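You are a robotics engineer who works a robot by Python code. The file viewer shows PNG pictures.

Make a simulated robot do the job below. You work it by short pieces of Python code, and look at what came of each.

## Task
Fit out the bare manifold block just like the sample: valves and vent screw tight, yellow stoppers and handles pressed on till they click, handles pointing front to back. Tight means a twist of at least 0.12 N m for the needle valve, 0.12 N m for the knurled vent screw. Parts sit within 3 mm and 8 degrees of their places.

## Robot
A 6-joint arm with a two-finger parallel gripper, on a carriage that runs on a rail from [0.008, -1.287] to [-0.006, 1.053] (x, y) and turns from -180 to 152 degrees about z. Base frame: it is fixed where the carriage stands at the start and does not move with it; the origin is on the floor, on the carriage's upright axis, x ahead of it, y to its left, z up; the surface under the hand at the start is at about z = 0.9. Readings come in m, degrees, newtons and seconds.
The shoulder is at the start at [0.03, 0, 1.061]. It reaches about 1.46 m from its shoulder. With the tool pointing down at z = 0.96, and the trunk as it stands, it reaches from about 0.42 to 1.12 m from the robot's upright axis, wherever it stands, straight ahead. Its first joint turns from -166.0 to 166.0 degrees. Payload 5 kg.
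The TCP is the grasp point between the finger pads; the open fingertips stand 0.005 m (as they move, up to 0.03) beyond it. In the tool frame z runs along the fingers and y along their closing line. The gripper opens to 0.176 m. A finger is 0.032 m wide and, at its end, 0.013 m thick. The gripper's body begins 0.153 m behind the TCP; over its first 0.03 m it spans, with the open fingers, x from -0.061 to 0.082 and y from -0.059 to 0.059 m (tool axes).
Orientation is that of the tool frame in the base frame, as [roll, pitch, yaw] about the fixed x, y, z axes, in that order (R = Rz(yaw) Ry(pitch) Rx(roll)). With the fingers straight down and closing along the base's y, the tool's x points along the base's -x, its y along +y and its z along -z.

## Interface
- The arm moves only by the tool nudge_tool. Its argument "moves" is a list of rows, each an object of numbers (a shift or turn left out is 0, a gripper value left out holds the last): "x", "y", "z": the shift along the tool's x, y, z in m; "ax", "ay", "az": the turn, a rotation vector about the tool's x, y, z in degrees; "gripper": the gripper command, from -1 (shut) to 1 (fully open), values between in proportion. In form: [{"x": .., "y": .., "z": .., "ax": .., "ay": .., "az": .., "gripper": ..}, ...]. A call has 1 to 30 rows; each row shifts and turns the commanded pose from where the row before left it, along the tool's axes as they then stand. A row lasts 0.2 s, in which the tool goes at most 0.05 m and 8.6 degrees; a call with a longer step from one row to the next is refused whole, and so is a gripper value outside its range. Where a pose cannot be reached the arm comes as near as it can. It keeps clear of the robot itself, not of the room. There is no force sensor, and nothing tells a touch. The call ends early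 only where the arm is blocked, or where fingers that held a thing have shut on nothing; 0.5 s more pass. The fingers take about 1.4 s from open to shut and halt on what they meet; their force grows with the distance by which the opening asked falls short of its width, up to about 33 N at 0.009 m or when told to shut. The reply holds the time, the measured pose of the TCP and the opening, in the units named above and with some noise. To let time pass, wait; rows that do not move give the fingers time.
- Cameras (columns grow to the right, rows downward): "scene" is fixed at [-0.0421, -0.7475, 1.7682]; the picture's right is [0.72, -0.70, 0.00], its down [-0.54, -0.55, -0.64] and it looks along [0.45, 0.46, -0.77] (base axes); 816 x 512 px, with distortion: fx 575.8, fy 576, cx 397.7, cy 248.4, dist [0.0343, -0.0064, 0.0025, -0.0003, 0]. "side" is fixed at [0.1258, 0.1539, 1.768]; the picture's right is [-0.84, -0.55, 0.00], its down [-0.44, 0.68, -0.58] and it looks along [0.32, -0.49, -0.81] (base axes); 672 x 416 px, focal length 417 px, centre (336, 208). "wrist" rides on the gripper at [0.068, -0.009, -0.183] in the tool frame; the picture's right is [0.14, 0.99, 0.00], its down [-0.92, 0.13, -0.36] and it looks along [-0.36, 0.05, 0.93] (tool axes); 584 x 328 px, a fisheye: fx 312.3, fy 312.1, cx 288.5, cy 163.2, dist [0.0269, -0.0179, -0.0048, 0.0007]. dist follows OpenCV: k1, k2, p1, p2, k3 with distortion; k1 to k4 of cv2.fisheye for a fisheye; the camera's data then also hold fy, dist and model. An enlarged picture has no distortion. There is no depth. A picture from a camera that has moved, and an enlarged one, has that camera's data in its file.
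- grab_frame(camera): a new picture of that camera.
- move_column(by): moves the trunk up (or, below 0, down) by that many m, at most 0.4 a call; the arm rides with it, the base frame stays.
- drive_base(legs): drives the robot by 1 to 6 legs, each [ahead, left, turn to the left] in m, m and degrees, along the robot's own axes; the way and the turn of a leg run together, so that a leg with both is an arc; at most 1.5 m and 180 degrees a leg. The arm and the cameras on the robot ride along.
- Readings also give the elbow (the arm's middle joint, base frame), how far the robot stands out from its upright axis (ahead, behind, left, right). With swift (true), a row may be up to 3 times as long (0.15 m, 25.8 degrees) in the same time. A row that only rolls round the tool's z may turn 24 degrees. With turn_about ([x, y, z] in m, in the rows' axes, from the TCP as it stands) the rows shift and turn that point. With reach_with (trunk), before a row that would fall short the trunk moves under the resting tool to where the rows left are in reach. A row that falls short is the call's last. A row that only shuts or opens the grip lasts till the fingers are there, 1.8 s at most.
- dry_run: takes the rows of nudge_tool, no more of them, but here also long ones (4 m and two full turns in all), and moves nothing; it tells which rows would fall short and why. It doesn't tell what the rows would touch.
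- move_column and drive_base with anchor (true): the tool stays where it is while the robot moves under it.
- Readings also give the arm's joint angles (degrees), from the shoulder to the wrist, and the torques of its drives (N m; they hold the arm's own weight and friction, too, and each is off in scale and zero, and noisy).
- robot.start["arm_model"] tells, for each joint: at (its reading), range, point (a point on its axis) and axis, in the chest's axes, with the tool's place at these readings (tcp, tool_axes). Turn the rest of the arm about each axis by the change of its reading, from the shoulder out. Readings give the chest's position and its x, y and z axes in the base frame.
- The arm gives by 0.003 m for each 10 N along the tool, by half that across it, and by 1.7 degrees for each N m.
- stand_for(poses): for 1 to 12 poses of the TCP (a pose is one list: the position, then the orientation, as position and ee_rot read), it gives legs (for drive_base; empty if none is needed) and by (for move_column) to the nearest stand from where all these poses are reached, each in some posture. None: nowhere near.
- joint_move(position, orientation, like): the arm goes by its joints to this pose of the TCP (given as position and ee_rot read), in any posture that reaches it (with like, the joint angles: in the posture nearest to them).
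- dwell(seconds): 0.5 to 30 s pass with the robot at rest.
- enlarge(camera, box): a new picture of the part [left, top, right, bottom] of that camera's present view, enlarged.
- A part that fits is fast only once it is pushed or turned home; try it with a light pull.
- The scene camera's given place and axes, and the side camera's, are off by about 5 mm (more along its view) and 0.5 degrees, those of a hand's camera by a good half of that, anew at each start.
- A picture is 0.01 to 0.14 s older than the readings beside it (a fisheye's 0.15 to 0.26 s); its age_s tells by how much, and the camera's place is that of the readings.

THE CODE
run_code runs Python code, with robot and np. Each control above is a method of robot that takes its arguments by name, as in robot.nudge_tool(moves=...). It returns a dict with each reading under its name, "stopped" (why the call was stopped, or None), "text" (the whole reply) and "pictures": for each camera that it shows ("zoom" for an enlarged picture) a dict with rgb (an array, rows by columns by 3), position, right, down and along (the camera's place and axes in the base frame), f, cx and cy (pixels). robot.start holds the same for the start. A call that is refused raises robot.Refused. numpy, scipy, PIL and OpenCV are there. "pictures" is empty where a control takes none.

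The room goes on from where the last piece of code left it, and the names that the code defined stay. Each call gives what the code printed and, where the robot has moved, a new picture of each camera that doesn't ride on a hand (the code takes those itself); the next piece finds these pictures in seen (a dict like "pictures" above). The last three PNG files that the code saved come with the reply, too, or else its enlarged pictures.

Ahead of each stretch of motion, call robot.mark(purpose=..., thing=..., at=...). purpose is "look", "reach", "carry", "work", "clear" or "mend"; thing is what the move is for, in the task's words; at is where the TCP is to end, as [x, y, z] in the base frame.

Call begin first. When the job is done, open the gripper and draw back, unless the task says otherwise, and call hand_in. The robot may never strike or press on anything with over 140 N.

Request:
begin()

```text
The code runs in /workdir/runs/start0.
t: 0.0
position: [0.3456, -0.6961, 1.2329]
ee_rot: [-180.0, 0.0, 180.0]
finger_gap: 0.1759
joint angles: [65.6, 23.1, 0.0, 81.4, 0.0, 75.5, -65.6]
joint torques: [-1.49, -53.73, 0.48, -19.93, 0.12, 0.07, 0.57]
elbow: [0.1537, -0.2725, 1.6388]
trunk travel left (down, up): [-0.028, 0.322]
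robot x, y, heading: [0.0007, 0.0011, 0.3]
stands out: [0.406, 0.247, 1.283, 1.518]
chest position: [0.0004, 0.0007, 1.0603]
chest axes: [[1.0, 0.0, 0.0], [0.0, 1.0, 0.0], [0.0, 0.0, 1.0]]
at 0 s; pictures: scene, side
```

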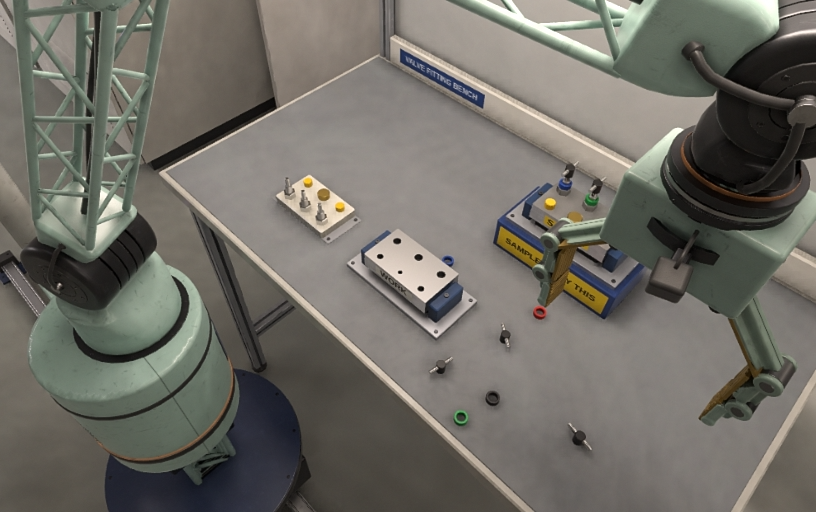

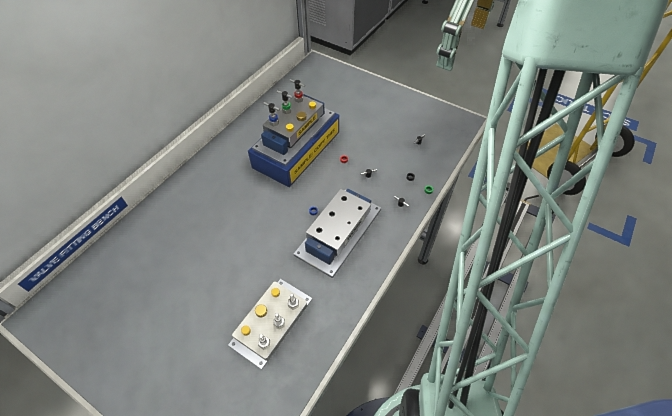

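```python
from PIL import Image
import cv2
print(robot.start.keys())
print(robot.start['arm_model'])
for k,v in robot.start['pictures'].items():
    print(k,{a:b for a,b in v.items() if a!='rgb'})
def save(p,name):
    Image.fromarray(p['rgb'] if isinstance(p,dict) else p).save(name)
Z={}
def zoom(cam,box,name):
    r=robot.enlarge(camera=cam,box=box)
    p=r['pictures']['zoom']; Z[name]=p; save(p,name+'.png')
    print(name,p['rgb'].shape,{a:b for a,b in p.items() if a!='rgb'})
    return p
zoom('side',[240,70,350,190],'s_sample')
zoom('scene',[490,150,650,320],'c_sample')
zoom('side',[220,270,320,370],'s_rack')
```

```text
dict_keys(['stopped', 'text', 't', 'position', 'ee_rot', 'finger_gap', 'joint angles', 'joint torques', 'elbow', 'trunk travel left (down, up)', 'robot x, y, heading', 'stands out', 'chest position', 'chest axes', 'pictures', 'arm_model'])
{'at': [65.6, 23.08, 0.0, 81.4, -0.01, 75.51, -65.6], 'range': [[-164.0, 164.0], [-84.0, 118.0], [0.0, 0.0], [2.0, 147.0], [-164.0, 164.0], [-115.0, 115.0], [-172.0, 172.0]], 'point': [[0.03, 0.0, -0.178], [0.03, 0.0, 0.0], [0.0616, -0.0696, 0.1793], [0.1523, -0.2696, 0.58], [0.2171, -0.4126, 0.5859], [0.3451, -0.6946, 0.5059], [0.3451, -0.6946, 0.4359]], 'axis': [[0.0, 0.0, -1.0], [0.9107, 0.4131, 0.0], [0.0, 0.0, 0.0], [0.9107, 0.4131, 0.0], [0.3999, -0.8818, -0.25], [0.9107, 0.4131, -0.0001], [-0.0001, -0.0001, -1.0]], 'slides': [False, False, False, False, False, False, False], 'tcp': [0.345, -0.6947, 0.1729], 'tool_axes': [[-1.0, 0.0, 0.0001], [0.0, 1.0, -0.0001], [-0.0001, -0.0001, -1.0]]}
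scene {'position': array([-0.0421, -0.7475,  1.7682]), 'right': array([ 0.7156, -0.6985,  0.    ]), 'down': array([-0.5368, -0.5499, -0.6399]), 'along': array([ 0.447 ,  0.4579, -0.7685]), 'f': 575.8, 'cx': 397.7, 'cy': 248.4, 'fy': 576.0, 'dist': array([ 0.0343, -0.0064,  0.0025, -0.0003,  0.    ]), 'model': 'radial', 'age_s': 0.046}
wrist {'position': array([ 0.2758, -0.7034,  1.4165]), 'right': array([-1.389e-01,  9.903e-01, -7.000e-04]), 'down': array([0.9229, 0.1297, 0.3625]), 'along': array([ 0.3591,  0.0497, -0.9319]), 'f': 312.3, 'cx': 288.5, 'cy': 163.2, 'fy': 312.1, 'dist': array([ 0.0269, -0.0179, -0.0048,  0.0007]), 'model': 'fisheye', 'age_s': 0.191}
side {'position': array([0.1258, 0.1539, 1.768 ]), 'right': array([-0.8379, -0.5459,  0.    ]), 'down': array([-0.4427,  0.6795, -0.585 ]), 'along': array([ 0.3194, -0.4902, -0.811 ]), 'f': 416.8, 'cx': 336.0, 'cy': 208.0, 'age_s': 0.058}
s_sample (416, 672, 3) {'position': array([0.1258, 0.1539, 1.768 ]), 'right': array([-0.8379, -0.5459,  0.    ]), 'down': array([-0.4427,  0.6795, -0.585 ]), 'along': array([ 0.3194, -0.4902, -0.811 ]), 'f': 1445.0, 'cx': 478.1, 'cy': 478.4, 'age_s': 0.058}
c_sample (510, 816, 3) {'position': array([-0.0421, -0.7475,  1.7682]), 'right': array([ 0.7156, -0.6985,  0.    ]), 'down': array([-0.5368, -0.5499, -0.6399]), 'along': array([ 0.447 ,  0.4579, -0.7685]), 'f': 1730.4, 'cx': -107.5, 'cy': 295.5, 'age_s': 0.046}
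s_rack (416, 672, 3) {'position': array([0.1258, 0.1539, 1.768 ]), 'right': array([-0.8379, -0.5459,  0.    ]), 'down': array([-0.4427,  0.6795, -0.585 ]), 'along': array([ 0.3194, -0.4902, -0.811 ]), 'f': 1733.9, 'cx': 610.6, 'cy': -257.9, 'age_s': 0.058}
at 0 s; pictures: s_sample.png, c_sample.png, s_rack.png
```

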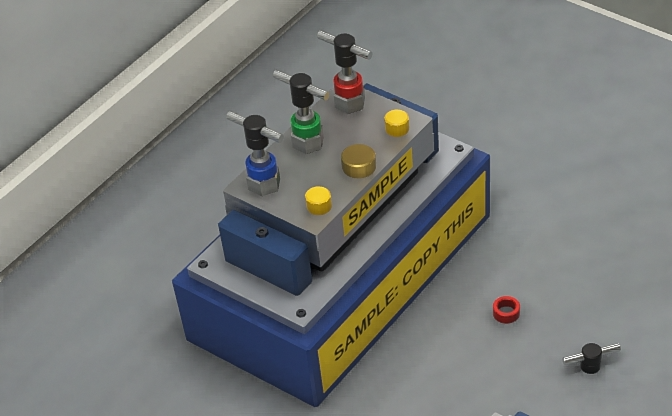

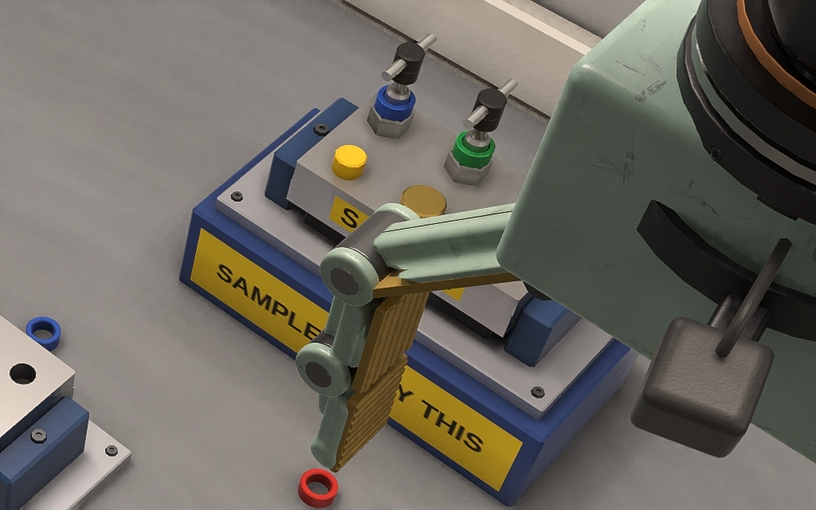

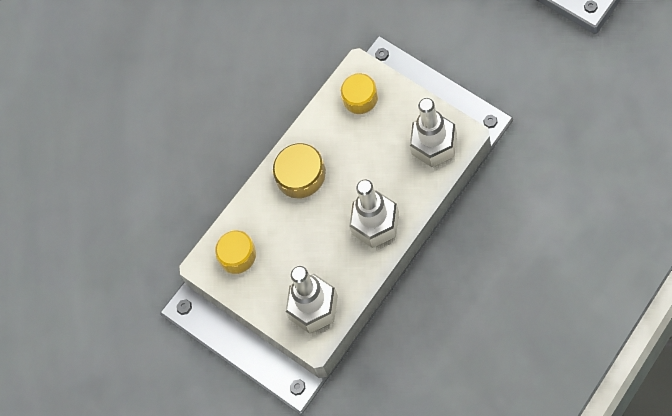

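```python
zoom('scene',[265,165,370,245],'c_rack')
zoom('scene',[340,220,485,340],'c_work')
zoom('side',[285,180,390,280],'s_work')
```

```text
c_rack (510, 816, 3) {'position': array([-0.0421, -0.7475,  1.7682]), 'right': array([ 0.7156, -0.6985,  0.    ]), 'down': array([-0.5368, -0.5499, -0.6399]), 'along': array([ 0.447 ,  0.4579, -0.7685]), 'f': 3670.6, 'cx': 918.5, 'cy': 531.4, 'age_s': 0.046}
c_work (510, 816, 3) {'position': array([-0.0421, -0.7475,  1.7682]), 'right': array([ 0.7156, -0.6985,  0.    ]), 'down': array([-0.5368, -0.5499, -0.6399]), 'along': array([ 0.447 ,  0.4579, -0.7685]), 'f': 2451.3, 'cx': 345.1, 'cy': 121.0, 'age_s': 0.046}
s_work (416, 672, 3) {'position': array([0.1258, 0.1539, 1.768 ]), 'right': array([-0.8379, -0.5459,  0.    ]), 'down': array([-0.4427,  0.6795, -0.585 ]), 'along': array([ 0.3194, -0.4902, -0.811 ]), 'f': 1733.9, 'cx': 329.8, 'cy': 116.5, 'age_s': 0.058}
at 0 s; pictures: c_rack.png, c_work.png, s_work.png
```

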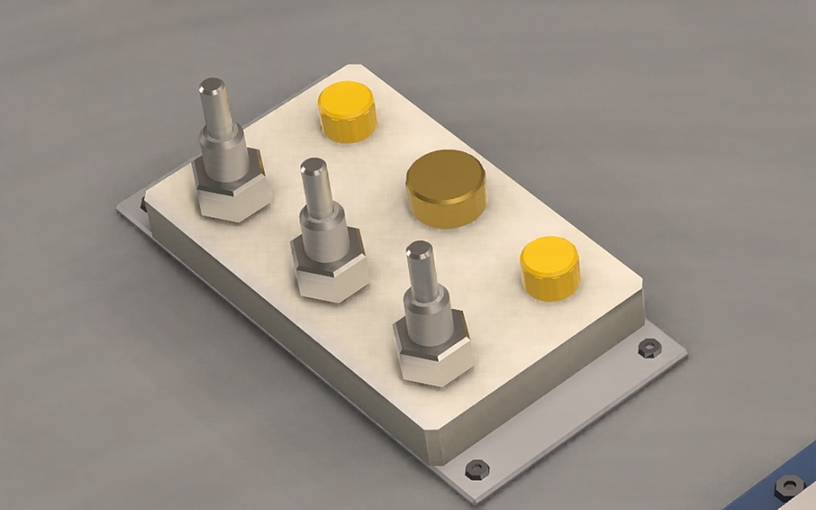

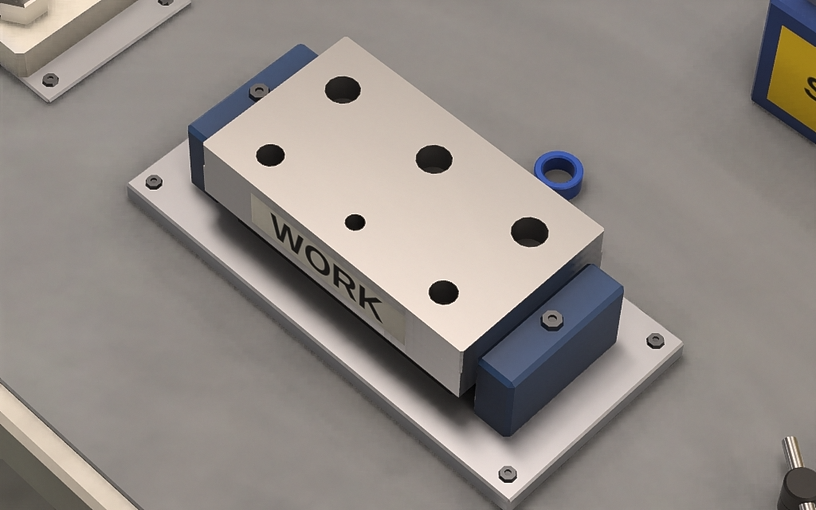

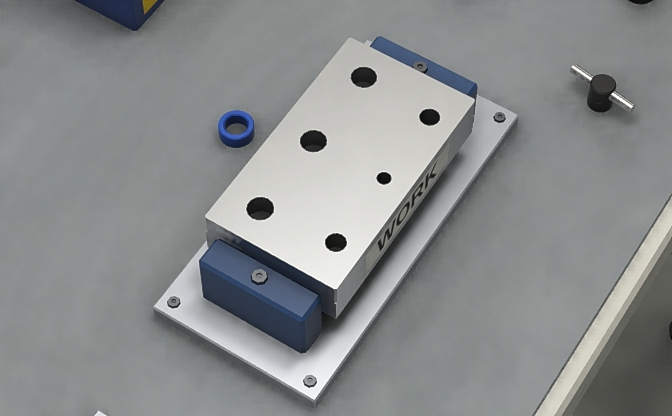

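```python
zoom('scene',[415,295,605,460],'c_loose')
zoom('side',[330,125,445,215],'s_loose')
p=robot.grab_frame(camera='wrist')['pictures']['wrist']; save(p,'w0.png'); W0=p
```

```text
c_loose (510, 816, 3) {'position': array([-0.0421, -0.7475,  1.7682]), 'right': array([ 0.7156, -0.6985,  0.    ]), 'down': array([-0.5368, -0.5499, -0.6399]), 'along': array([ 0.447 ,  0.4579, -0.7685]), 'f': 1792.9, 'cx': 59.8, 'cy': -144.0, 'age_s': 0.046}
s_loose (416, 672, 3) {'position': array([0.1258, 0.1539, 1.768 ]), 'right': array([-0.8379, -0.5459,  0.    ]), 'down': array([-0.4427,  0.6795, -0.585 ]), 'along': array([ 0.3194, -0.4902, -0.811 ]), 'f': 1926.6, 'cx': 98.0, 'cy': 383.6, 'age_s': 0.058}
at 0 s; pictures: c_loose.png, s_loose.png, w0.png
```

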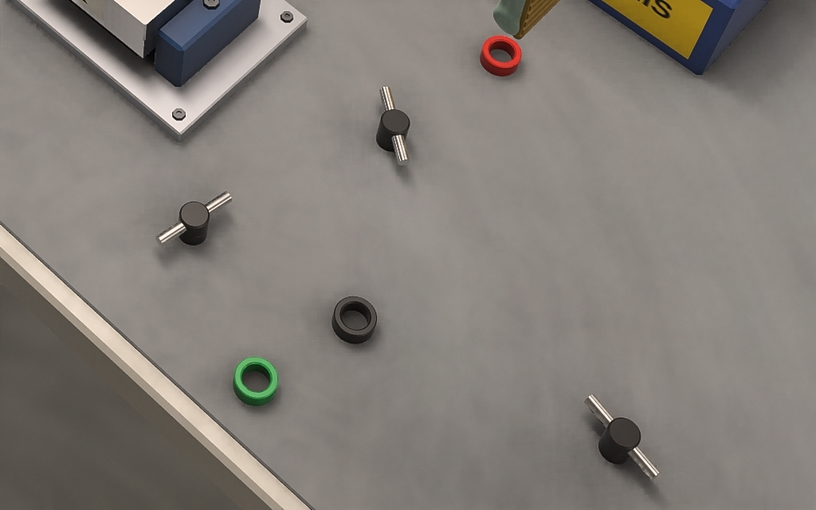

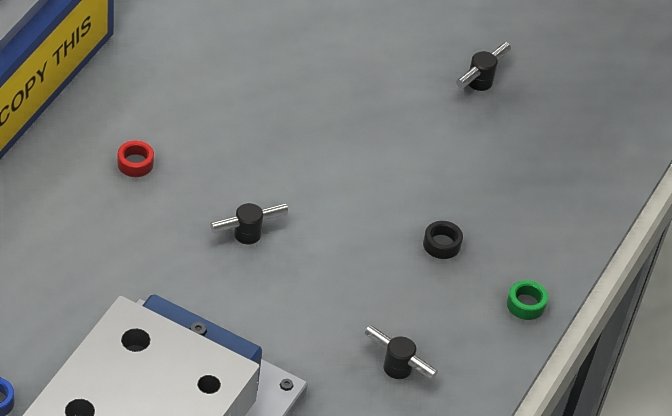

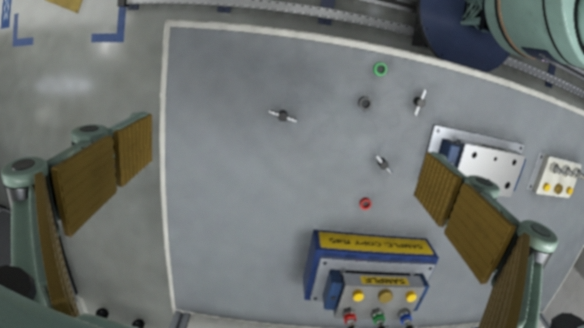

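```python
np.set_printoptions(precision=4,suppress=True,linewidth=150)
def ray(p,u,v):
    if p.get('model')=='fisheye':
        K=np.array([[p['f'],0,p['cx']],[0,p['fy'],p['cy']],[0,0,1]])
        x,y=cv2.fisheye.undistortPoints(np.array([[[u,v]]],float),K,np.array(p['dist']))[0,0]
    elif p.get('model')=='radial':
        K=np.array([[p['f'],0,p['cx']],[0,p['fy'],p['cy']],[0,0,1]])
        x,y=cv2.undistortPoints(np.array([[[u,v]]],float),K,np.array(p['dist']))[0,0]
    else:
        x,y=(u-p['cx'])/p['f'],(v-p['cy'])/p['f']
    d=p['right']*x+p['down']*y+p['along']
    return np.array(p['position'],float),d/np.linalg.norm(d)
def onz(p,u,v,z):
    o,d=ray(p,u,v); return o+d*(z-o[2])/d[2]
def tri(*obs):
    A=np.zeros((3,3));b=np.zeros(3);rs=[]
    for p,u,v in obs:
        if isinstance(p,str): p=Z[p]
        o,d=ray(p,u,v); M=np.eye(3)-np.outer(d,d);A+=M;b+=M@o;rs.append((o,M))
    X=np.linalg.solve(A,b)
    return X,np.array([np.linalg.norm(M@(X-o)) for o,M in rs])
def proj(p,X):
    X=np.atleast_2d(X)-p['position']
    Rm=np.array([p['right'],p['down'],p['along']])
    c=X@Rm.T
    if p.get('model')=='fisheye':
        K=np.array([[p['f'],0,p['cx']],[0,p['fy'],p['cy']],[0,0,1]])
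        return cv2.fisheye.projectPoints(c[None],np.zeros(3),np.zeros(3),K,np.array(p['dist']))[0].reshape(-1,2)
    if p.get('model')=='radial':
        K=np.array([[p['f'],0,p['cx']],[0,p['fy'],p['cy']],[0,0,1]])
        return cv2.projectPoints(c,np.zeros(3),np.zeros(3),K,np.array(p['dist']))[0].reshape(-1,2)
    return np.stack([c[:,0]/c[:,2]*p['f']+p['cx'],c[:,1]/c[:,2]*p['f']+p['cy']],1)
pts={'hV1':(('c_work',342.5,90),('s_work',260,208)),
'hV2':(('c_work',434,159),('s_work',313.5,141)),
'hV3':(('c_work',530,232),('s_work',364,77)),
'hS1':(('c_work',270,155),('s_work',336,242.5)),
'hVent':(('c_work',355,222),('s_work',384,178)),
'hS2':(('c_work',443.5,292),('s_work',429.5,117)),
'blue':(('c_work',559,168),('s_work',236,123.5)),
'red':(('c_loose',501,51),('s_loose',135,153)),
'green':(('c_loose',255.5,377),('s_loose',528,294)),
'black':(('c_loose',354.5,315),('s_loose',443,234)),
'H1':(('c_loose',194,214),('s_loose',401,347)),
'H2':(('c_loose',395,122),('s_loose',249,212)),
'H3':(('c_loose',624,433),('s_loose',484.5,60)),
'v1':(('c_rack',212,86),('s_rack',299,273)),
'v2':(('c_rack',314,166),('s_rack',364,186.5)),
'v3':(('c_rack',419,249),('s_rack',426.5,105)),
's1':(('c_rack',346,99),('s_rack',234,246)),
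'vent':(('c_rack',446,175),('s_rack',297.5,164)),
's2':(('c_rack',550,256),('s_rack',358,87)),
'Sh1':(('c_sample',410,50),('s_sample',254,121)),
'Sh2':(('c_sample',491.5,97),('s_sample',301,79)),
'Ss1':(('c_sample',350,155),('s_sample',317,195)),
}
P={}
for k,o in pts.items():
    X,r=tri(*o);P[k]=X;print(k,X,r)
```

```text
hV1 [ 0.4375 -0.2567  0.967 ] [0.002 0.002]
hV2 [ 0.4382 -0.3106  0.9665] [0.0016 0.0016]
hV3 [ 0.439  -0.3648  0.9659] [0.0014 0.0014]
hS1 [ 0.3906 -0.2611  0.9667] [0.0019 0.0019]
hVent [ 0.3915 -0.3111  0.9663] [0.0018 0.0018]
hS2 [ 0.3922 -0.3611  0.9657] [0.0016 0.0016]
blue [ 0.5046 -0.3254  0.9156] [0.0014 0.0014]
red [ 0.5354 -0.5168  0.9133] [0.0012 0.0012]
green [ 0.2911 -0.5486  0.9116] [0.0018 0.0018]
black [ 0.352  -0.5618  0.9119] [0.0016 0.0016]
H1 [ 0.3313 -0.4683  0.9219] [0.0018 0.0018]
H2 [ 0.4508 -0.5068  0.9221] [0.0016 0.0016]
H3 [ 0.3933 -0.6944  0.9205] [0.0008 0.0008]
v1 [0.3898 0.0076 0.9772] [0.0029 0.0029]
v2 [ 0.3908 -0.0418  0.9763] [0.0027 0.0027]
v3 [ 0.3912 -0.0915  0.976 ] [0.0024 0.0024]
s1 [0.4373 0.0076 0.9402] [0.0028 0.0028]
vent [ 0.4383 -0.042   0.9398] [0.0027 0.0027]
s2 [ 0.4391 -0.0917  0.9387] [0.0026 0.0026]
Sh1 [ 0.6883 -0.4236  1.097 ] [0.0002 0.0002]
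Sh2 [ 0.6886 -0.4778  1.0968] [0.0001 0.0001]
Ss1 [ 0.6421 -0.4278  1.0477] [0.0005 0.0005]
at 0 s; pictures: none, as the robot has not moved
```

```python
r=robot.grab_frame(camera='wrist'); print(r['text']); print(r.keys())
A=[]
for i in range(12):
    r=robot.grab_frame(camera='wrist'); p=r['pictures']['wrist']
    A.append(np.r_[p['position'],p['right'],p['along']])
A=np.array(A);print(A.mean(0),A.std(0))
print(robot.stand_for(poses=[[0.39,0.008,0.955,180,0,180],[0.39,-0.09,0.955,180,0,180],[0.39,-0.31,0.99,180,0,180],[0.393,-0.694,0.93,180,0,180],[0.29,-0.55,0.93,180,0,180]]))
r=robot.dry_run(moves=[{'x':-0.045,'y':0.70,'z':0.15},{'z':0.125}]);print(r['text'])
zoom('scene',[520,200,816,440],'c_grip')
zoom('wrist',[400,110,584,230],'w0_work')
```

```text
taken
dict_keys(['stopped', 'text', 'taken', 'pictures'])
[ 0.2758 -0.7034  1.4165 -0.1389  0.9903 -0.0007  0.3591  0.0497 -0.9319] [0. 0. 0. 0. 0. 0. 0. 0. 0.]
{'stopped': None, 'text': 'legs: [[-0.0009, 0.15, 0.0]]\nby: 0.0', 'legs': [[-0.0009, 0.15, 0.0]], 'by': 0.0, 'pictures': {}}
would fall short: row 1, 2 (row 1: the arm would meet the robot's body; short by 0.322 m and 0.0 degrees; no clear posture reaches the last pose from here; it does with the tool turned by [-11.0, 11.0, 0.0] degrees about the base axes; with reach_with the robot looks for a place from which the rows are in reach)
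c_grip (510, 816, 3) {'position': array([-0.0421, -0.7475,  1.7682]), 'right': array([ 0.7156, -0.6985,  0.    ]), 'down': array([-0.5368, -0.5499, -0.6399]), 'along': array([ 0.447 ,  0.4579, -0.7685]), 'f': 1231.6, 'cx': -84.5, 'cy': 103.5, 'age_s': 0.046}
w0_work (584, 584, 3) {'position': array([ 0.2758, -0.7034,  1.4165]), 'right': array([-0.1389,  0.9903, -0.0007]), 'down': array([0.9229, 0.1297, 0.3625]), 'along': array([ 0.3591,  0.0497, -0.9319]), 'f': 565.1, 'cx': -210.3, 'cy': 272.8, 'age_s': 0.191}
at 0 s; pictures: scene, side, c_grip.png, w0_work.png
```

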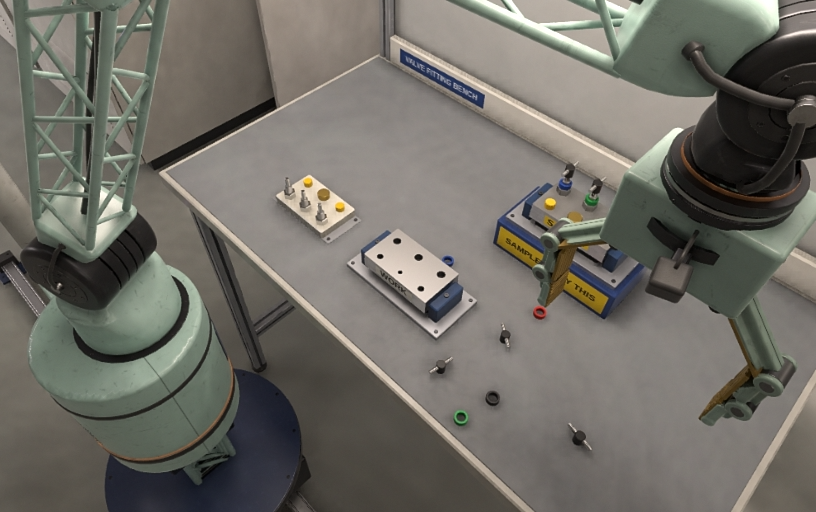

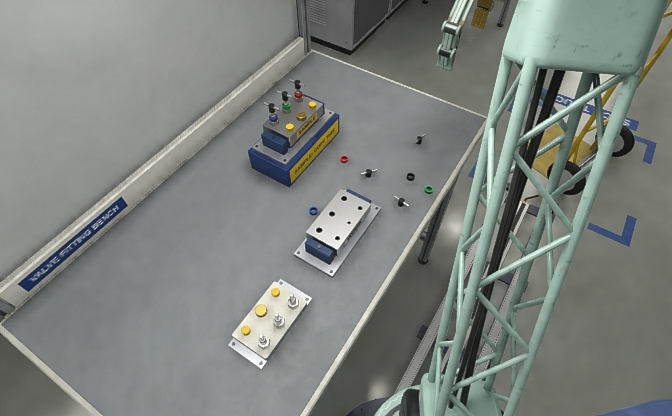

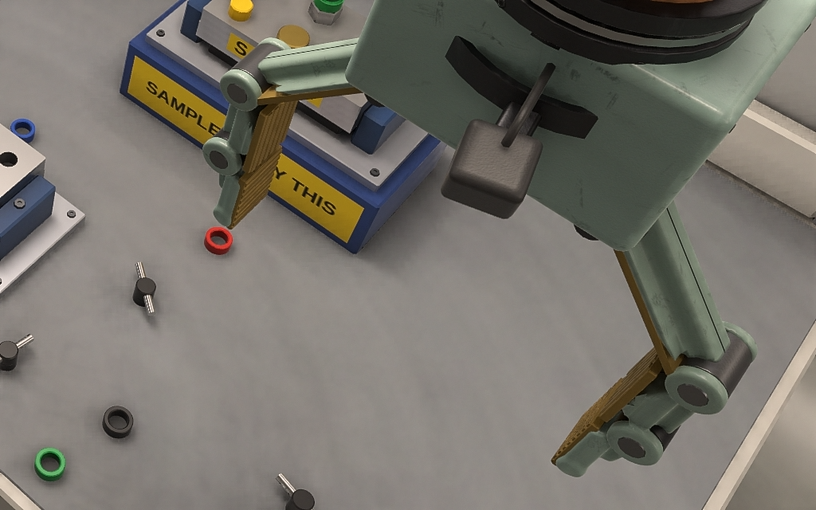

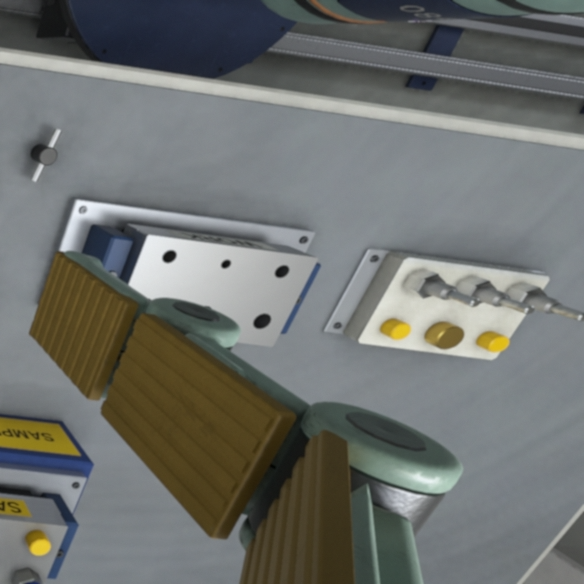

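```python
def zoom(cam,box,name,n=1,sv=True):
    ims=[]
    for i in range(n):
        r=robot.enlarge(camera=cam,box=[float(b) for b in box]); p=r['pictures']['zoom']; ims.append(p['rgb'].astype(float))
    p=dict(p); p['rgb']=np.clip(np.mean(ims,0)+.5,0,255).astype(np.uint8); p['cam']=cam
    Z[name]=p
    if sv: save(p,name+'.png')
    return p
FULL={'scene':robot.start['pictures']['scene'],'side':robot.start['pictures']['side']}
def zat(cam,X,name,k=6,n=1,sv=True):
    if cam=='wrist':
        f=robot.grab_frame(camera='wrist')['pictures']['wrist']; w=h=584/k; W,H=584,328
    else:
        f=FULL[cam]; H,W=f['rgb'].shape[:2]; w,h=W/k,H/k
    u,v=proj(f,np.array(X,float))[0]
    l=min(max(u-w/2,0),W-w); t=min(max(v-h/2,0),H-h)
    return zoom(cam,[round(l),round(t),round(l+w),round(t+h)],name,n,sv)
zat('scene',[0.415,-0.31,0.96],'c_work6',sv=False)
zat('side',[0.415,-0.31,0.96],'s_work6',k=5.2,sv=False)
zat('scene',[0.675,-0.445,1.06],'c_sample8',k=8)
zat('side',[0.67,-0.475,1.06],'s_sample6')
zat('scene',[0.39,-0.045,0.95],'c_rack9',k=9)
for k in ['c_sample8','s_sample6','c_rack9']: print(Z[k]['f'],Z[k]['cx'],Z[k]['cy'])
```

```text
4596.5 -970.8 704.8
2500.9 600.0 811.0
5153.6 1222.9 683.6
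at 0 s; pictures: c_sample8.png, s_sample6.png, c_rack9.png
```

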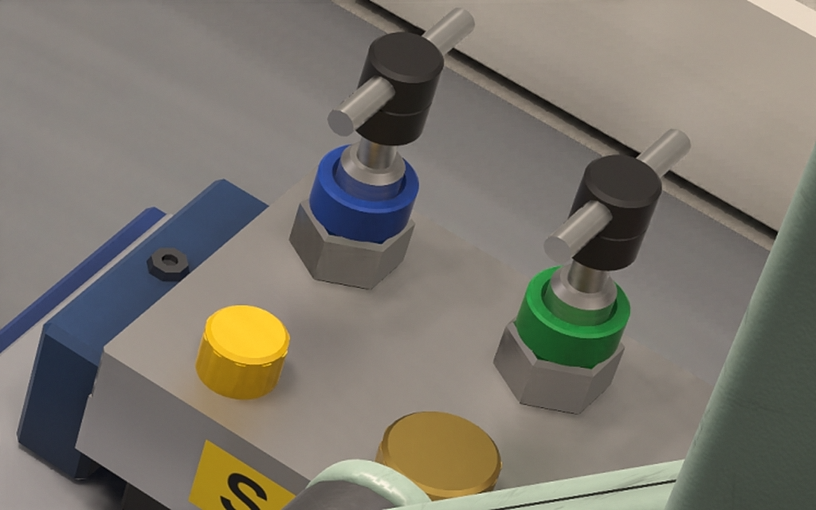

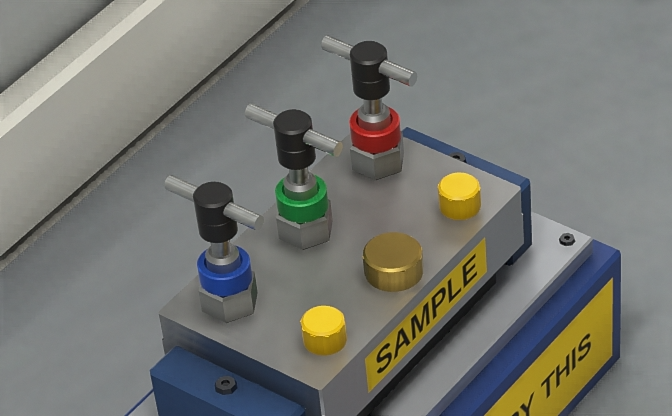

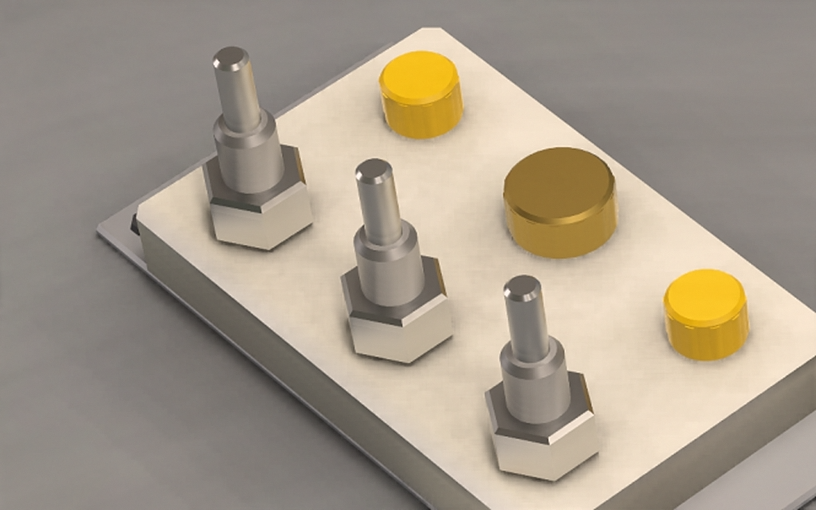

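```python
from scipy.optimize import least_squares
from scipy.spatial.transform import Rotation as Rot
p=Z['c_rack9']
def fithex(p,top,ztop,bot,upp):
    c=onz(p,*top,ztop)
    def res(x):
        r,a,zb,zu=x; o=[]
        for i,uv in enumerate(bot):
            an=np.radians(a+60*i); o+=list(proj(p,[c[0]+r*np.cos(an),c[1]+r*np.sin(an),zb])[0]-uv)
        for i,uv in enumerate(upp):
            an=np.radians(a+60*i); o+=list(proj(p,[c[0]+r*np.cos(an),c[1]+r*np.sin(an),zu])[0]-uv)
        return o
    s=least_squares(res,[0.0127,180,0.93,0.94],x_scale=[.001,1,.001,.001]); print(c,s.x,np.abs(s.fun).max())
fithex(p,(523,287),0.976,[(498,468),(553,480),(598,451)],[(492,430),(549,443),(596,414)])
fithex(p,(374,170),0.9763,[(355,352),(410,363),(452,336)],[(348,315),(403,327),(447,299)])
fithex(p,(231,58),0.9772,[(217,240),(271,250),(312,224)],[(209,203),(262,214),(306,188)])
def width(p,X,px): return px/p['f']*np.dot(np.array(X)-p['position'],p['along'])
print('stem',width(p,P['v3'],38),'bonnet',width(p,P['v3'],63),'vent',width(p,P['vent'],112),'stop',width(p,P['s2'],83))
def zaxis(p,xy,u,v):
    o,d=ray(p,u,v); t=np.dot(np.array(xy[:2])-o[:2],d[:2])/np.dot(d[:2],d[:2]); return o+d*t
print('bonnet top',zaxis(p,onz(p,523,287,.976),532,357))
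print('vent bottom',zaxis(p,onz(p,559,183,.9398),563,215),'stopper bottom',zaxis(p,onz(p,706,296,.9387),707,328))
q=Z['c_sample8']
c=onz(q,406,56,1.097);print(c,'hub',width(q,c,76),'bar',width(q,c,28),'ring',width(q,c-[0,0,.04],104),width(q,c-[0,0,.04],74))
print('hub bottom',zaxis(q,c,390,119),'bar z',zaxis(q,c,400,72),'ring top',zaxis(q,c,367,179),'bonnet top',zaxis(q,c,372,165),'hex bottom',zaxis(q,c,348,252))
print(onz(q,341,123,1.092),onz(q,460,21,1.092))
q=Z['c_work']
print('holes',width(q,P['hV2'],37),width(q,P['hS1'],28.5),width(q,P['hVent'],20))
q=Z['c_loose']
c=onz(q,255.5,377,.9116);print('ring',width(q,c,45),width(q,c,30),zaxis(q,c,256,385))
print('plate corner',tri(('c_work',507,474),('s_work',499,117)),tri(('c_work',154,182),('s_work',310,381)))
print('rack plate',tri(('c_rack',477,469),('s_rack',490,121)),tri(('c_rack',650,347),('s_rack',382,54)))
zat('scene',[0.345,-0.60,1.26],'c_f1',k=6)
zat('scene',[0.345,-0.79,1.26],'c_f2',k=6)
zat('side',[0.345,-0.65,1.26],'s_f1',k=5)
```

```text
[ 0.3887 -0.0921  0.976 ] [  0.013  177.928    0.9284   0.9404] 2.224597518579344
[ 0.3879 -0.0421  0.9763] [  0.0127 178.7739   0.928    0.9399] 1.6556587463545611
[0.3866 0.0072 0.9772] [  0.0126 179.2728   0.9289   0.9406] 2.0235461153300776
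stem 0.008132151898776915 bonnet 0.01348225183218278 vent 0.025522518930787035 stop 0.018566158281013826
bonnet top [ 0.3884 -0.0919  0.9543]
vent bottom [ 0.4351 -0.0422  0.9296] stopper bottom [ 0.436  -0.0916  0.9285]
[ 0.6874 -0.4246  1.097 ] hub 0.016365522756643377 bar 0.006029403120868614 ring 0.023090446382243855 0.016429740695058127
hub bottom [ 0.6877 -0.4252  1.0789] bar z [ 0.6873 -0.4244  1.0923] ring top [ 0.6873 -0.4243  1.0605] bonnet top [ 0.6874 -0.4245  1.0648] hex bottom [ 0.6876 -0.425   1.0382]
[ 0.6652 -0.4247  1.092 ] [ 0.7107 -0.4238  1.092 ]
holes 0.015560247688390393 0.011999729544637147 0.008239782996971146
ring 0.022527709026753866 0.015018472684502578 [ 0.2897 -0.5493  0.9025]
plate corner (array([ 0.3739, -0.4174,  0.9138]), array([0.0019, 0.0019])) (array([ 0.371 , -0.2055,  0.9157]), array([0.0023, 0.0023]))
rack plate (array([ 0.3799, -0.1229,  0.9101]), array([0.0026, 0.0026])) (array([ 0.4512, -0.1224,  0.9108]), array([0.0021, 0.0021]))
at 0 s; pictures: c_f1.png, c_f2.png, s_f1.png
```

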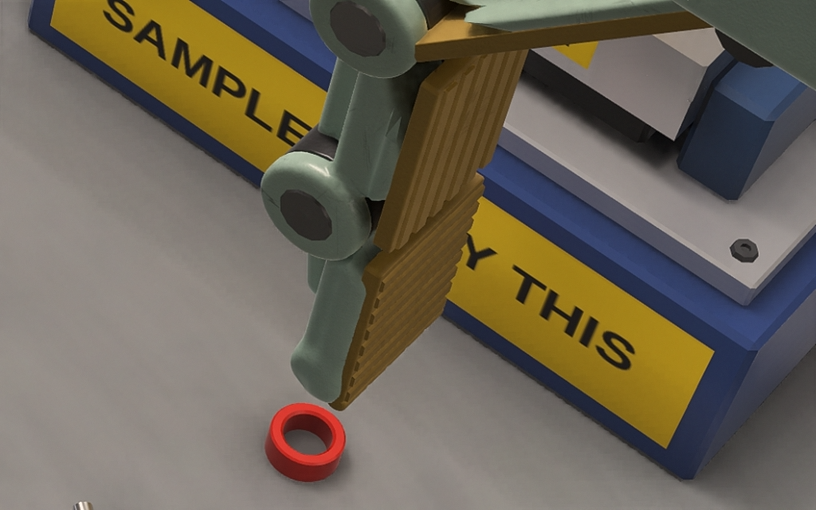

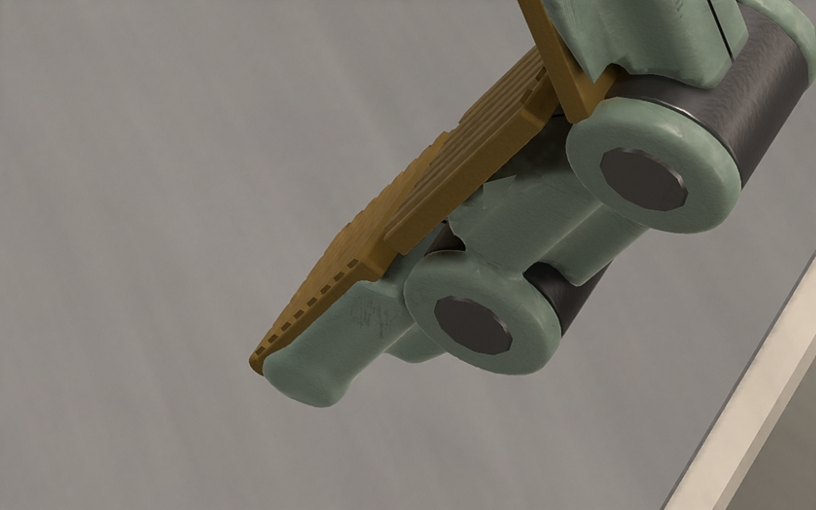

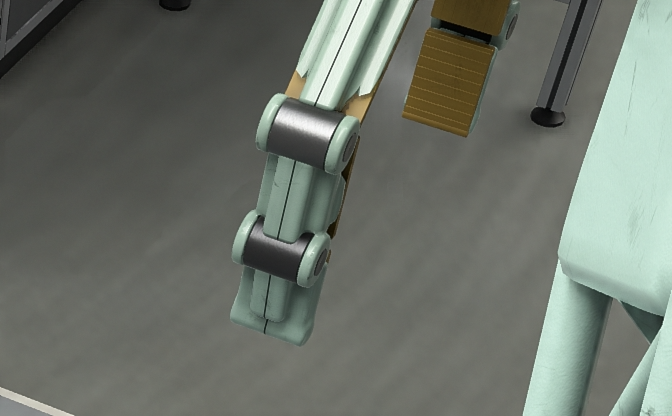

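```python
def onx(p,u,v,x):
    o,d=ray(p,u,v); return o+d*(x-o[0])/d[0]
T0=np.array([0.345,-0.6945,1.2333])
q=Z['c_f2']
for n,uv in dict(padtip=(250,360),padtip2=(258,373),back=(330,405),back2=(352,378),kn=(474,325),knL=(404,290),knR=(561,340),knB=(520,374),knT=(445,251),padtop=(362,256),kn2=(644,179)).items():
    print(n,onx(q,*uv,0.329)-T0)
print('rib',onx(q,415,362,0.339)-T0,onx(q,442,353,0.339)-T0)
q=Z['c_f1']
for n,uv in dict(padtip=(344,408),back=(292,365),kn=(306,215),kn2=(357,28)).items():
    print(n,onx(q,*uv,0.329)-T0)
print(tri(('c_f2',250,360),('s_f1',467,137)))
print(tri(('c_f1',306,215),('s_f1',321,263)),tri(('c_f1',357,28),('s_f1',351,147)))
print(tri(('c_f2',474,325),('s_f1',513,25)))
zoom('wrist',[50,90,170,210],'w0_fl');zoom('wrist',[400,130,520,250],'w0_fr')
zoom('wrist',[255,45,435,225],'w0_loose')
```

```text
padtip [-0.016  -0.0878 -0.0005]
padtip2 [-0.016  -0.0899 -0.0022]
back [-0.016  -0.1003  0.0025]
back2 [-0.016  -0.0998  0.0122]
kn [-0.016  -0.1061  0.0421]
knL [-0.016  -0.0963  0.0392]
knR [-0.016  -0.1152  0.0514]
knB [-0.016  -0.1149  0.0387]
knT [-0.016  -0.0965  0.0531]
padtop [-0.016  -0.0891  0.0401]
kn2 [-0.016  -0.1074  0.0925]
rib [-0.006  -0.1056  0.0119] [-0.006  -0.1073  0.018 ]
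padtip [-0.016   0.0903 -0.0016]
back [-0.016   0.1025 -0.0003]
kn [-0.016   0.1088  0.0403]
kn2 [-0.016   0.11    0.0912]
(array([ 0.3298, -0.7823,  1.2306]), array([0.0005, 0.0005]))
(array([ 0.3276, -0.5864,  1.2756]), array([0.0001, 0.0001])) (array([ 0.3275, -0.5851,  1.3262]), array([0.0001, 0.0001]))
(array([ 0.3286, -0.8005,  1.2755]), array([0.0002, 0.0002]))
at 0 s; pictures: w0_fl.png, w0_fr.png, w0_loose.png
```

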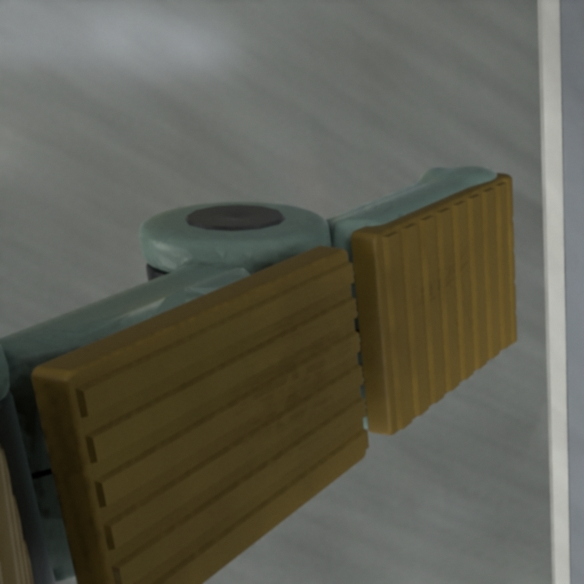

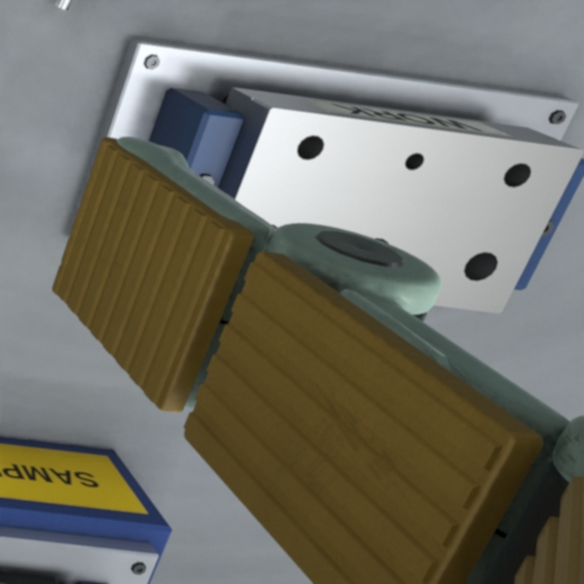

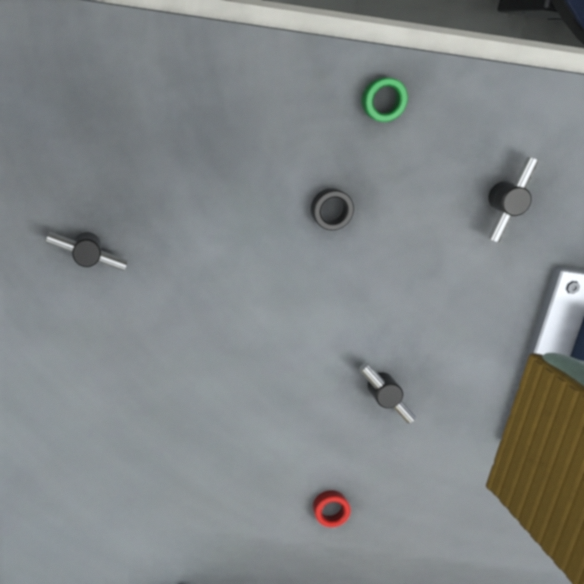

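```python
R0=np.diag([-1.,1,-1])
def Rpsi(psi): return Rot.from_euler('z',psi,degrees=True).as_matrix()@R0
def relrow(p0,Ra,p1,Rb):
    d=Ra.T@(np.array(p1)-p0); w=Rot.from_matrix(Ra.T@Rb).as_rotvec(degrees=True)
    return dict(x=float(d[0]),y=float(d[1]),z=float(d[2]),ax=float(w[0]),ay=float(w[1]),az=float(w[2]))
for z in [0.93,0.96,0.99,1.02,1.06,1.1]:
  for psi in [0,120]:
    rows=[relrow(T0,R0,[0.55,-0.2,z],Rpsi(psi)),relrow(np.array([0.55,-0.2,z]),Rpsi(psi),[0.5,0,z],Rpsi(psi)),relrow(np.array([0.5,0,z]),Rpsi(psi),[0.3,0,z],Rpsi(psi))]
    print(z,psi,robot.dry_run(moves=rows)['text'][:150])
```

```text
0.93 0 would fall short: row 3 (row 3: joint 3 at its end (1 is at the shoulder); short by 0.121 m and 0.0 degrees; no clear posture reaches the last pose fr
0.93 120 would fall short: row 3 (row 3: joint 3 at its end (1 is at the shoulder); short by 0.121 m and 0.0 degrees; no clear posture reaches the last pose fr
0.96 0 would fall short: row 3 (row 3: joint 3 at its end (1 is at the shoulder); short by 0.103 m and 0.0 degrees; no clear posture reaches the last pose fr
0.96 120 would fall short: row 3 (row 3: joint 3 at its end (1 is at the shoulder); short by 0.102 m and 0.0 degrees; no clear posture reaches the last pose fr
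0.99 0 would fall short: row 3 (row 3: joint 3 at its end (1 is at the shoulder); short by 0.081 m and 0.0 degrees; no clear posture reaches the last pose fr
0.99 120 would fall short: row 3 (row 3: joint 3 at its end (1 is at the shoulder); short by 0.084 m and 0.0 degrees; no clear posture reaches the last pose fr
1.02 0 would fall short: row 3 (row 3: the arm would meet the robot's body; short by 0.105 m and 0.0 degrees; no clear posture reaches the last pose from her
1.02 120 would fall short: row 3 (row 3: the arm would meet the robot's body; short by 0.105 m and 0.0 degrees; no clear posture reaches the last pose from her
1.06 0 would fall short: row 3 (row 3: the arm would meet the robot's body; short by 0.145 m and 0.0 degrees; no clear posture reaches the last pose from her
1.06 120 would fall short: row 3 (row 3: the arm would meet the robot's body; short by 0.144 m and 0.0 degrees; no clear posture reaches the last pose from her
1.1 0 would fall short: row 3 (row 3: the arm would meet the robot's body; short by 0.176 m and 0.0 degrees; another posture of the arm reaches the last pos
1.1 120 would fall short: row 3 (row 3: the arm would meet the robot's body; short by 0.176 m and 0.0 degrees; another posture of the arm reaches the last pos
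at 0 s; pictures: scene, side
```

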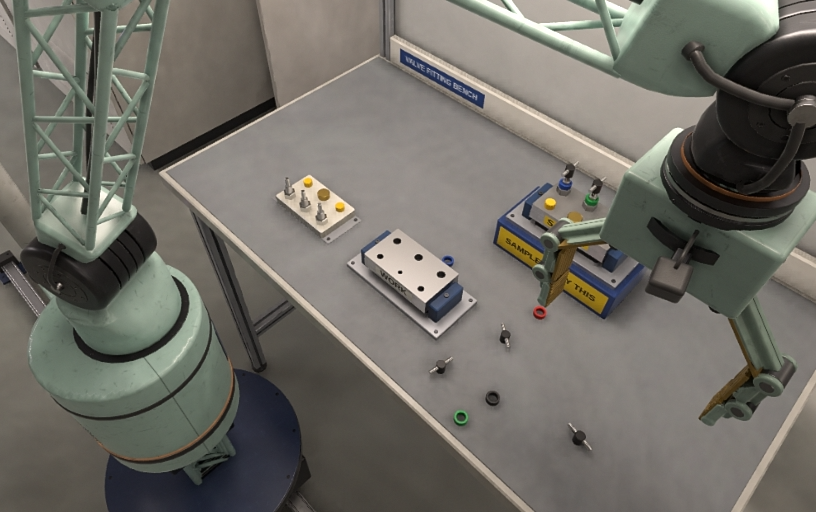

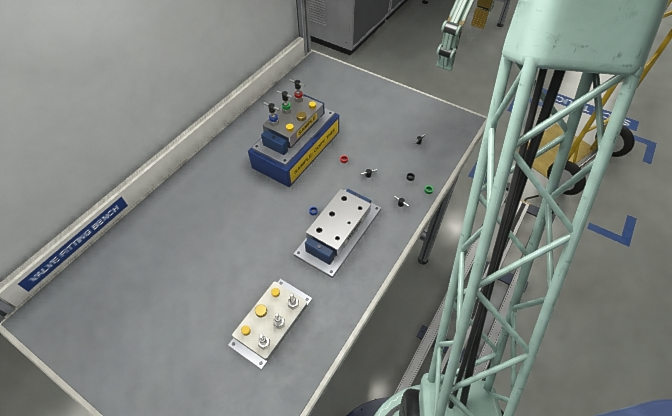

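```python
# close pictures of the loose parts and rack while the side camera is still free
for k in ['blue','red','green','black','H1','H2','H3']:
    zat('scene',P[k],'c0_'+k,k=12,sv=False); zat('side',P[k],'s0_'+k,k=12,sv=False)
zat('side',[0.415,-0.045,0.95],'s_rack6',k=4.6,sv=False); zat('scene',[0.415,-0.045,0.95],'c_rack6',k=6,sv=False)
LOG=[]
def show(r):
    LOG.append(r)
    print('t',r['t'],'pos',r['position'],'rot',r['ee_rot'],'gap',r['finger_gap'],'stopped',r['stopped'])
    print('   q',r['joint angles'],'tau',r['joint torques'])
robot.mark(purpose='reach',thing='needle valve',at=[0.345,-0.475,1.233])
r=robot.drive_base(legs=[[0,0.22,0]]);print(r['text']);LOG.append(r)
W1=robot.grab_frame(camera='wrist')['pictures']['wrist']; save(W1,'w1.png');print({a:b for a,b in W1.items() if a!='rgb'})
```

```text
t: 1.9
position: [0.341, -0.4789, 1.234]
ee_rot: [-180.0, 0.1, 179.7]
finger_gap: 0.1759
joint angles: [65.6, 23.1, 0.0, 81.4, 0.0, 75.5, -65.6]
joint torques: [-2.12, -52.17, 0.18, -19.75, 0.14, 0.33, 0.39]
elbow: [0.1497, -0.0538, 1.6434]
trunk travel left (down, up): [-0.028, 0.322]
robot x, y, heading: [-0.0014, 0.2172, -0.2]
stands out: [0.406, 0.247, 1.066, 1.737]
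chest position: [-0.0019, 0.2174, 1.0609]
chest axes: [[1.0, -0.0046, 0.0], [0.0046, 1.0, 0.0], [0.0, 0.0, 1.0]]
{'position': array([ 0.2726, -0.4864,  1.4169]), 'right': array([-0.1326,  0.9912, -0.0021]), 'down': array([0.9233, 0.1243, 0.3633]), 'along': array([ 0.3604,  0.0462, -0.9317]), 'f': 312.3, 'cx': 288.5, 'cy': 163.2, 'fy': 312.1, 'dist': array([ 0.0269, -0.0179, -0.0048,  0.0007]), 'model': 'fisheye', 'age_s': 0.17}
at 2 s; pictures: scene, side, w1.png
```

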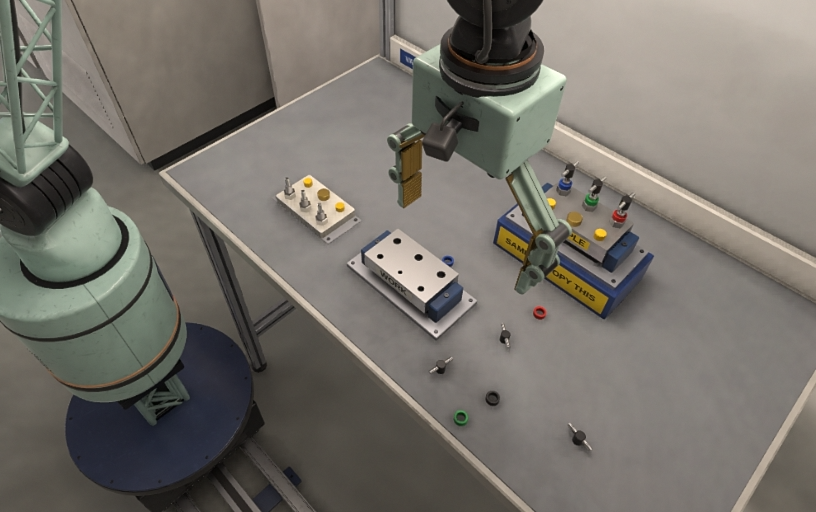

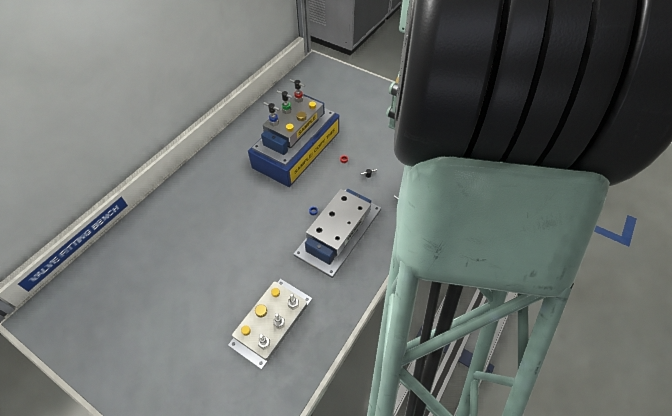

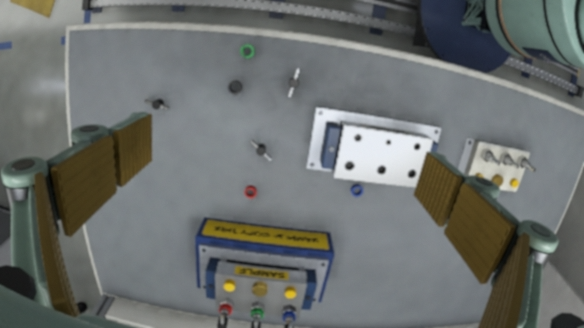

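```python
VIEW={0:dict(cam=W0,read=robot.start),1:dict(cam=W1,read=LOG[-1])}
for k in ['w0_work','w0_fr','w0_fl','w0_loose']: Z[k]['view']=0
for k in Z:
    Z[k]['cam']={'c':'scene','s':'side','w':'wrist'}[k[0]]
def newview():
    i=max(VIEW)+1; VIEW[i]=dict(cam=robot.grab_frame(camera='wrist')['pictures']['wrist'],read=LOG[-1]); return i
def wz(X,name,k=4,sv=True):
    i=max(VIEW); p=zat('wrist',X,'w%d_%s'%(i,name),k=k,sv=sv); p['view']=i; return p
for k in ['blue','red','green','black','H1','H2','H3']: wz(P[k],k,k=10,sv=False)
wz([0.415,-0.045,0.94],'rack',k=6,sv=False)
zat('scene',[0.33,-0.38,1.27],'c1_f1',k=5,sv=False);zat('scene',[0.33,-0.58,1.27],'c1_f2',k=5,sv=False)
wz([0.415,-0.31,0.96],'work',k=4)
wz([0.67,-0.478,1.05],'sample',k=4)
zat('scene',[0.67,-0.478,1.05],'c1_sample',k=5);
```

```text
at 2 s; pictures: w1_work.png, w1_sample.png, c1_sample.png
```

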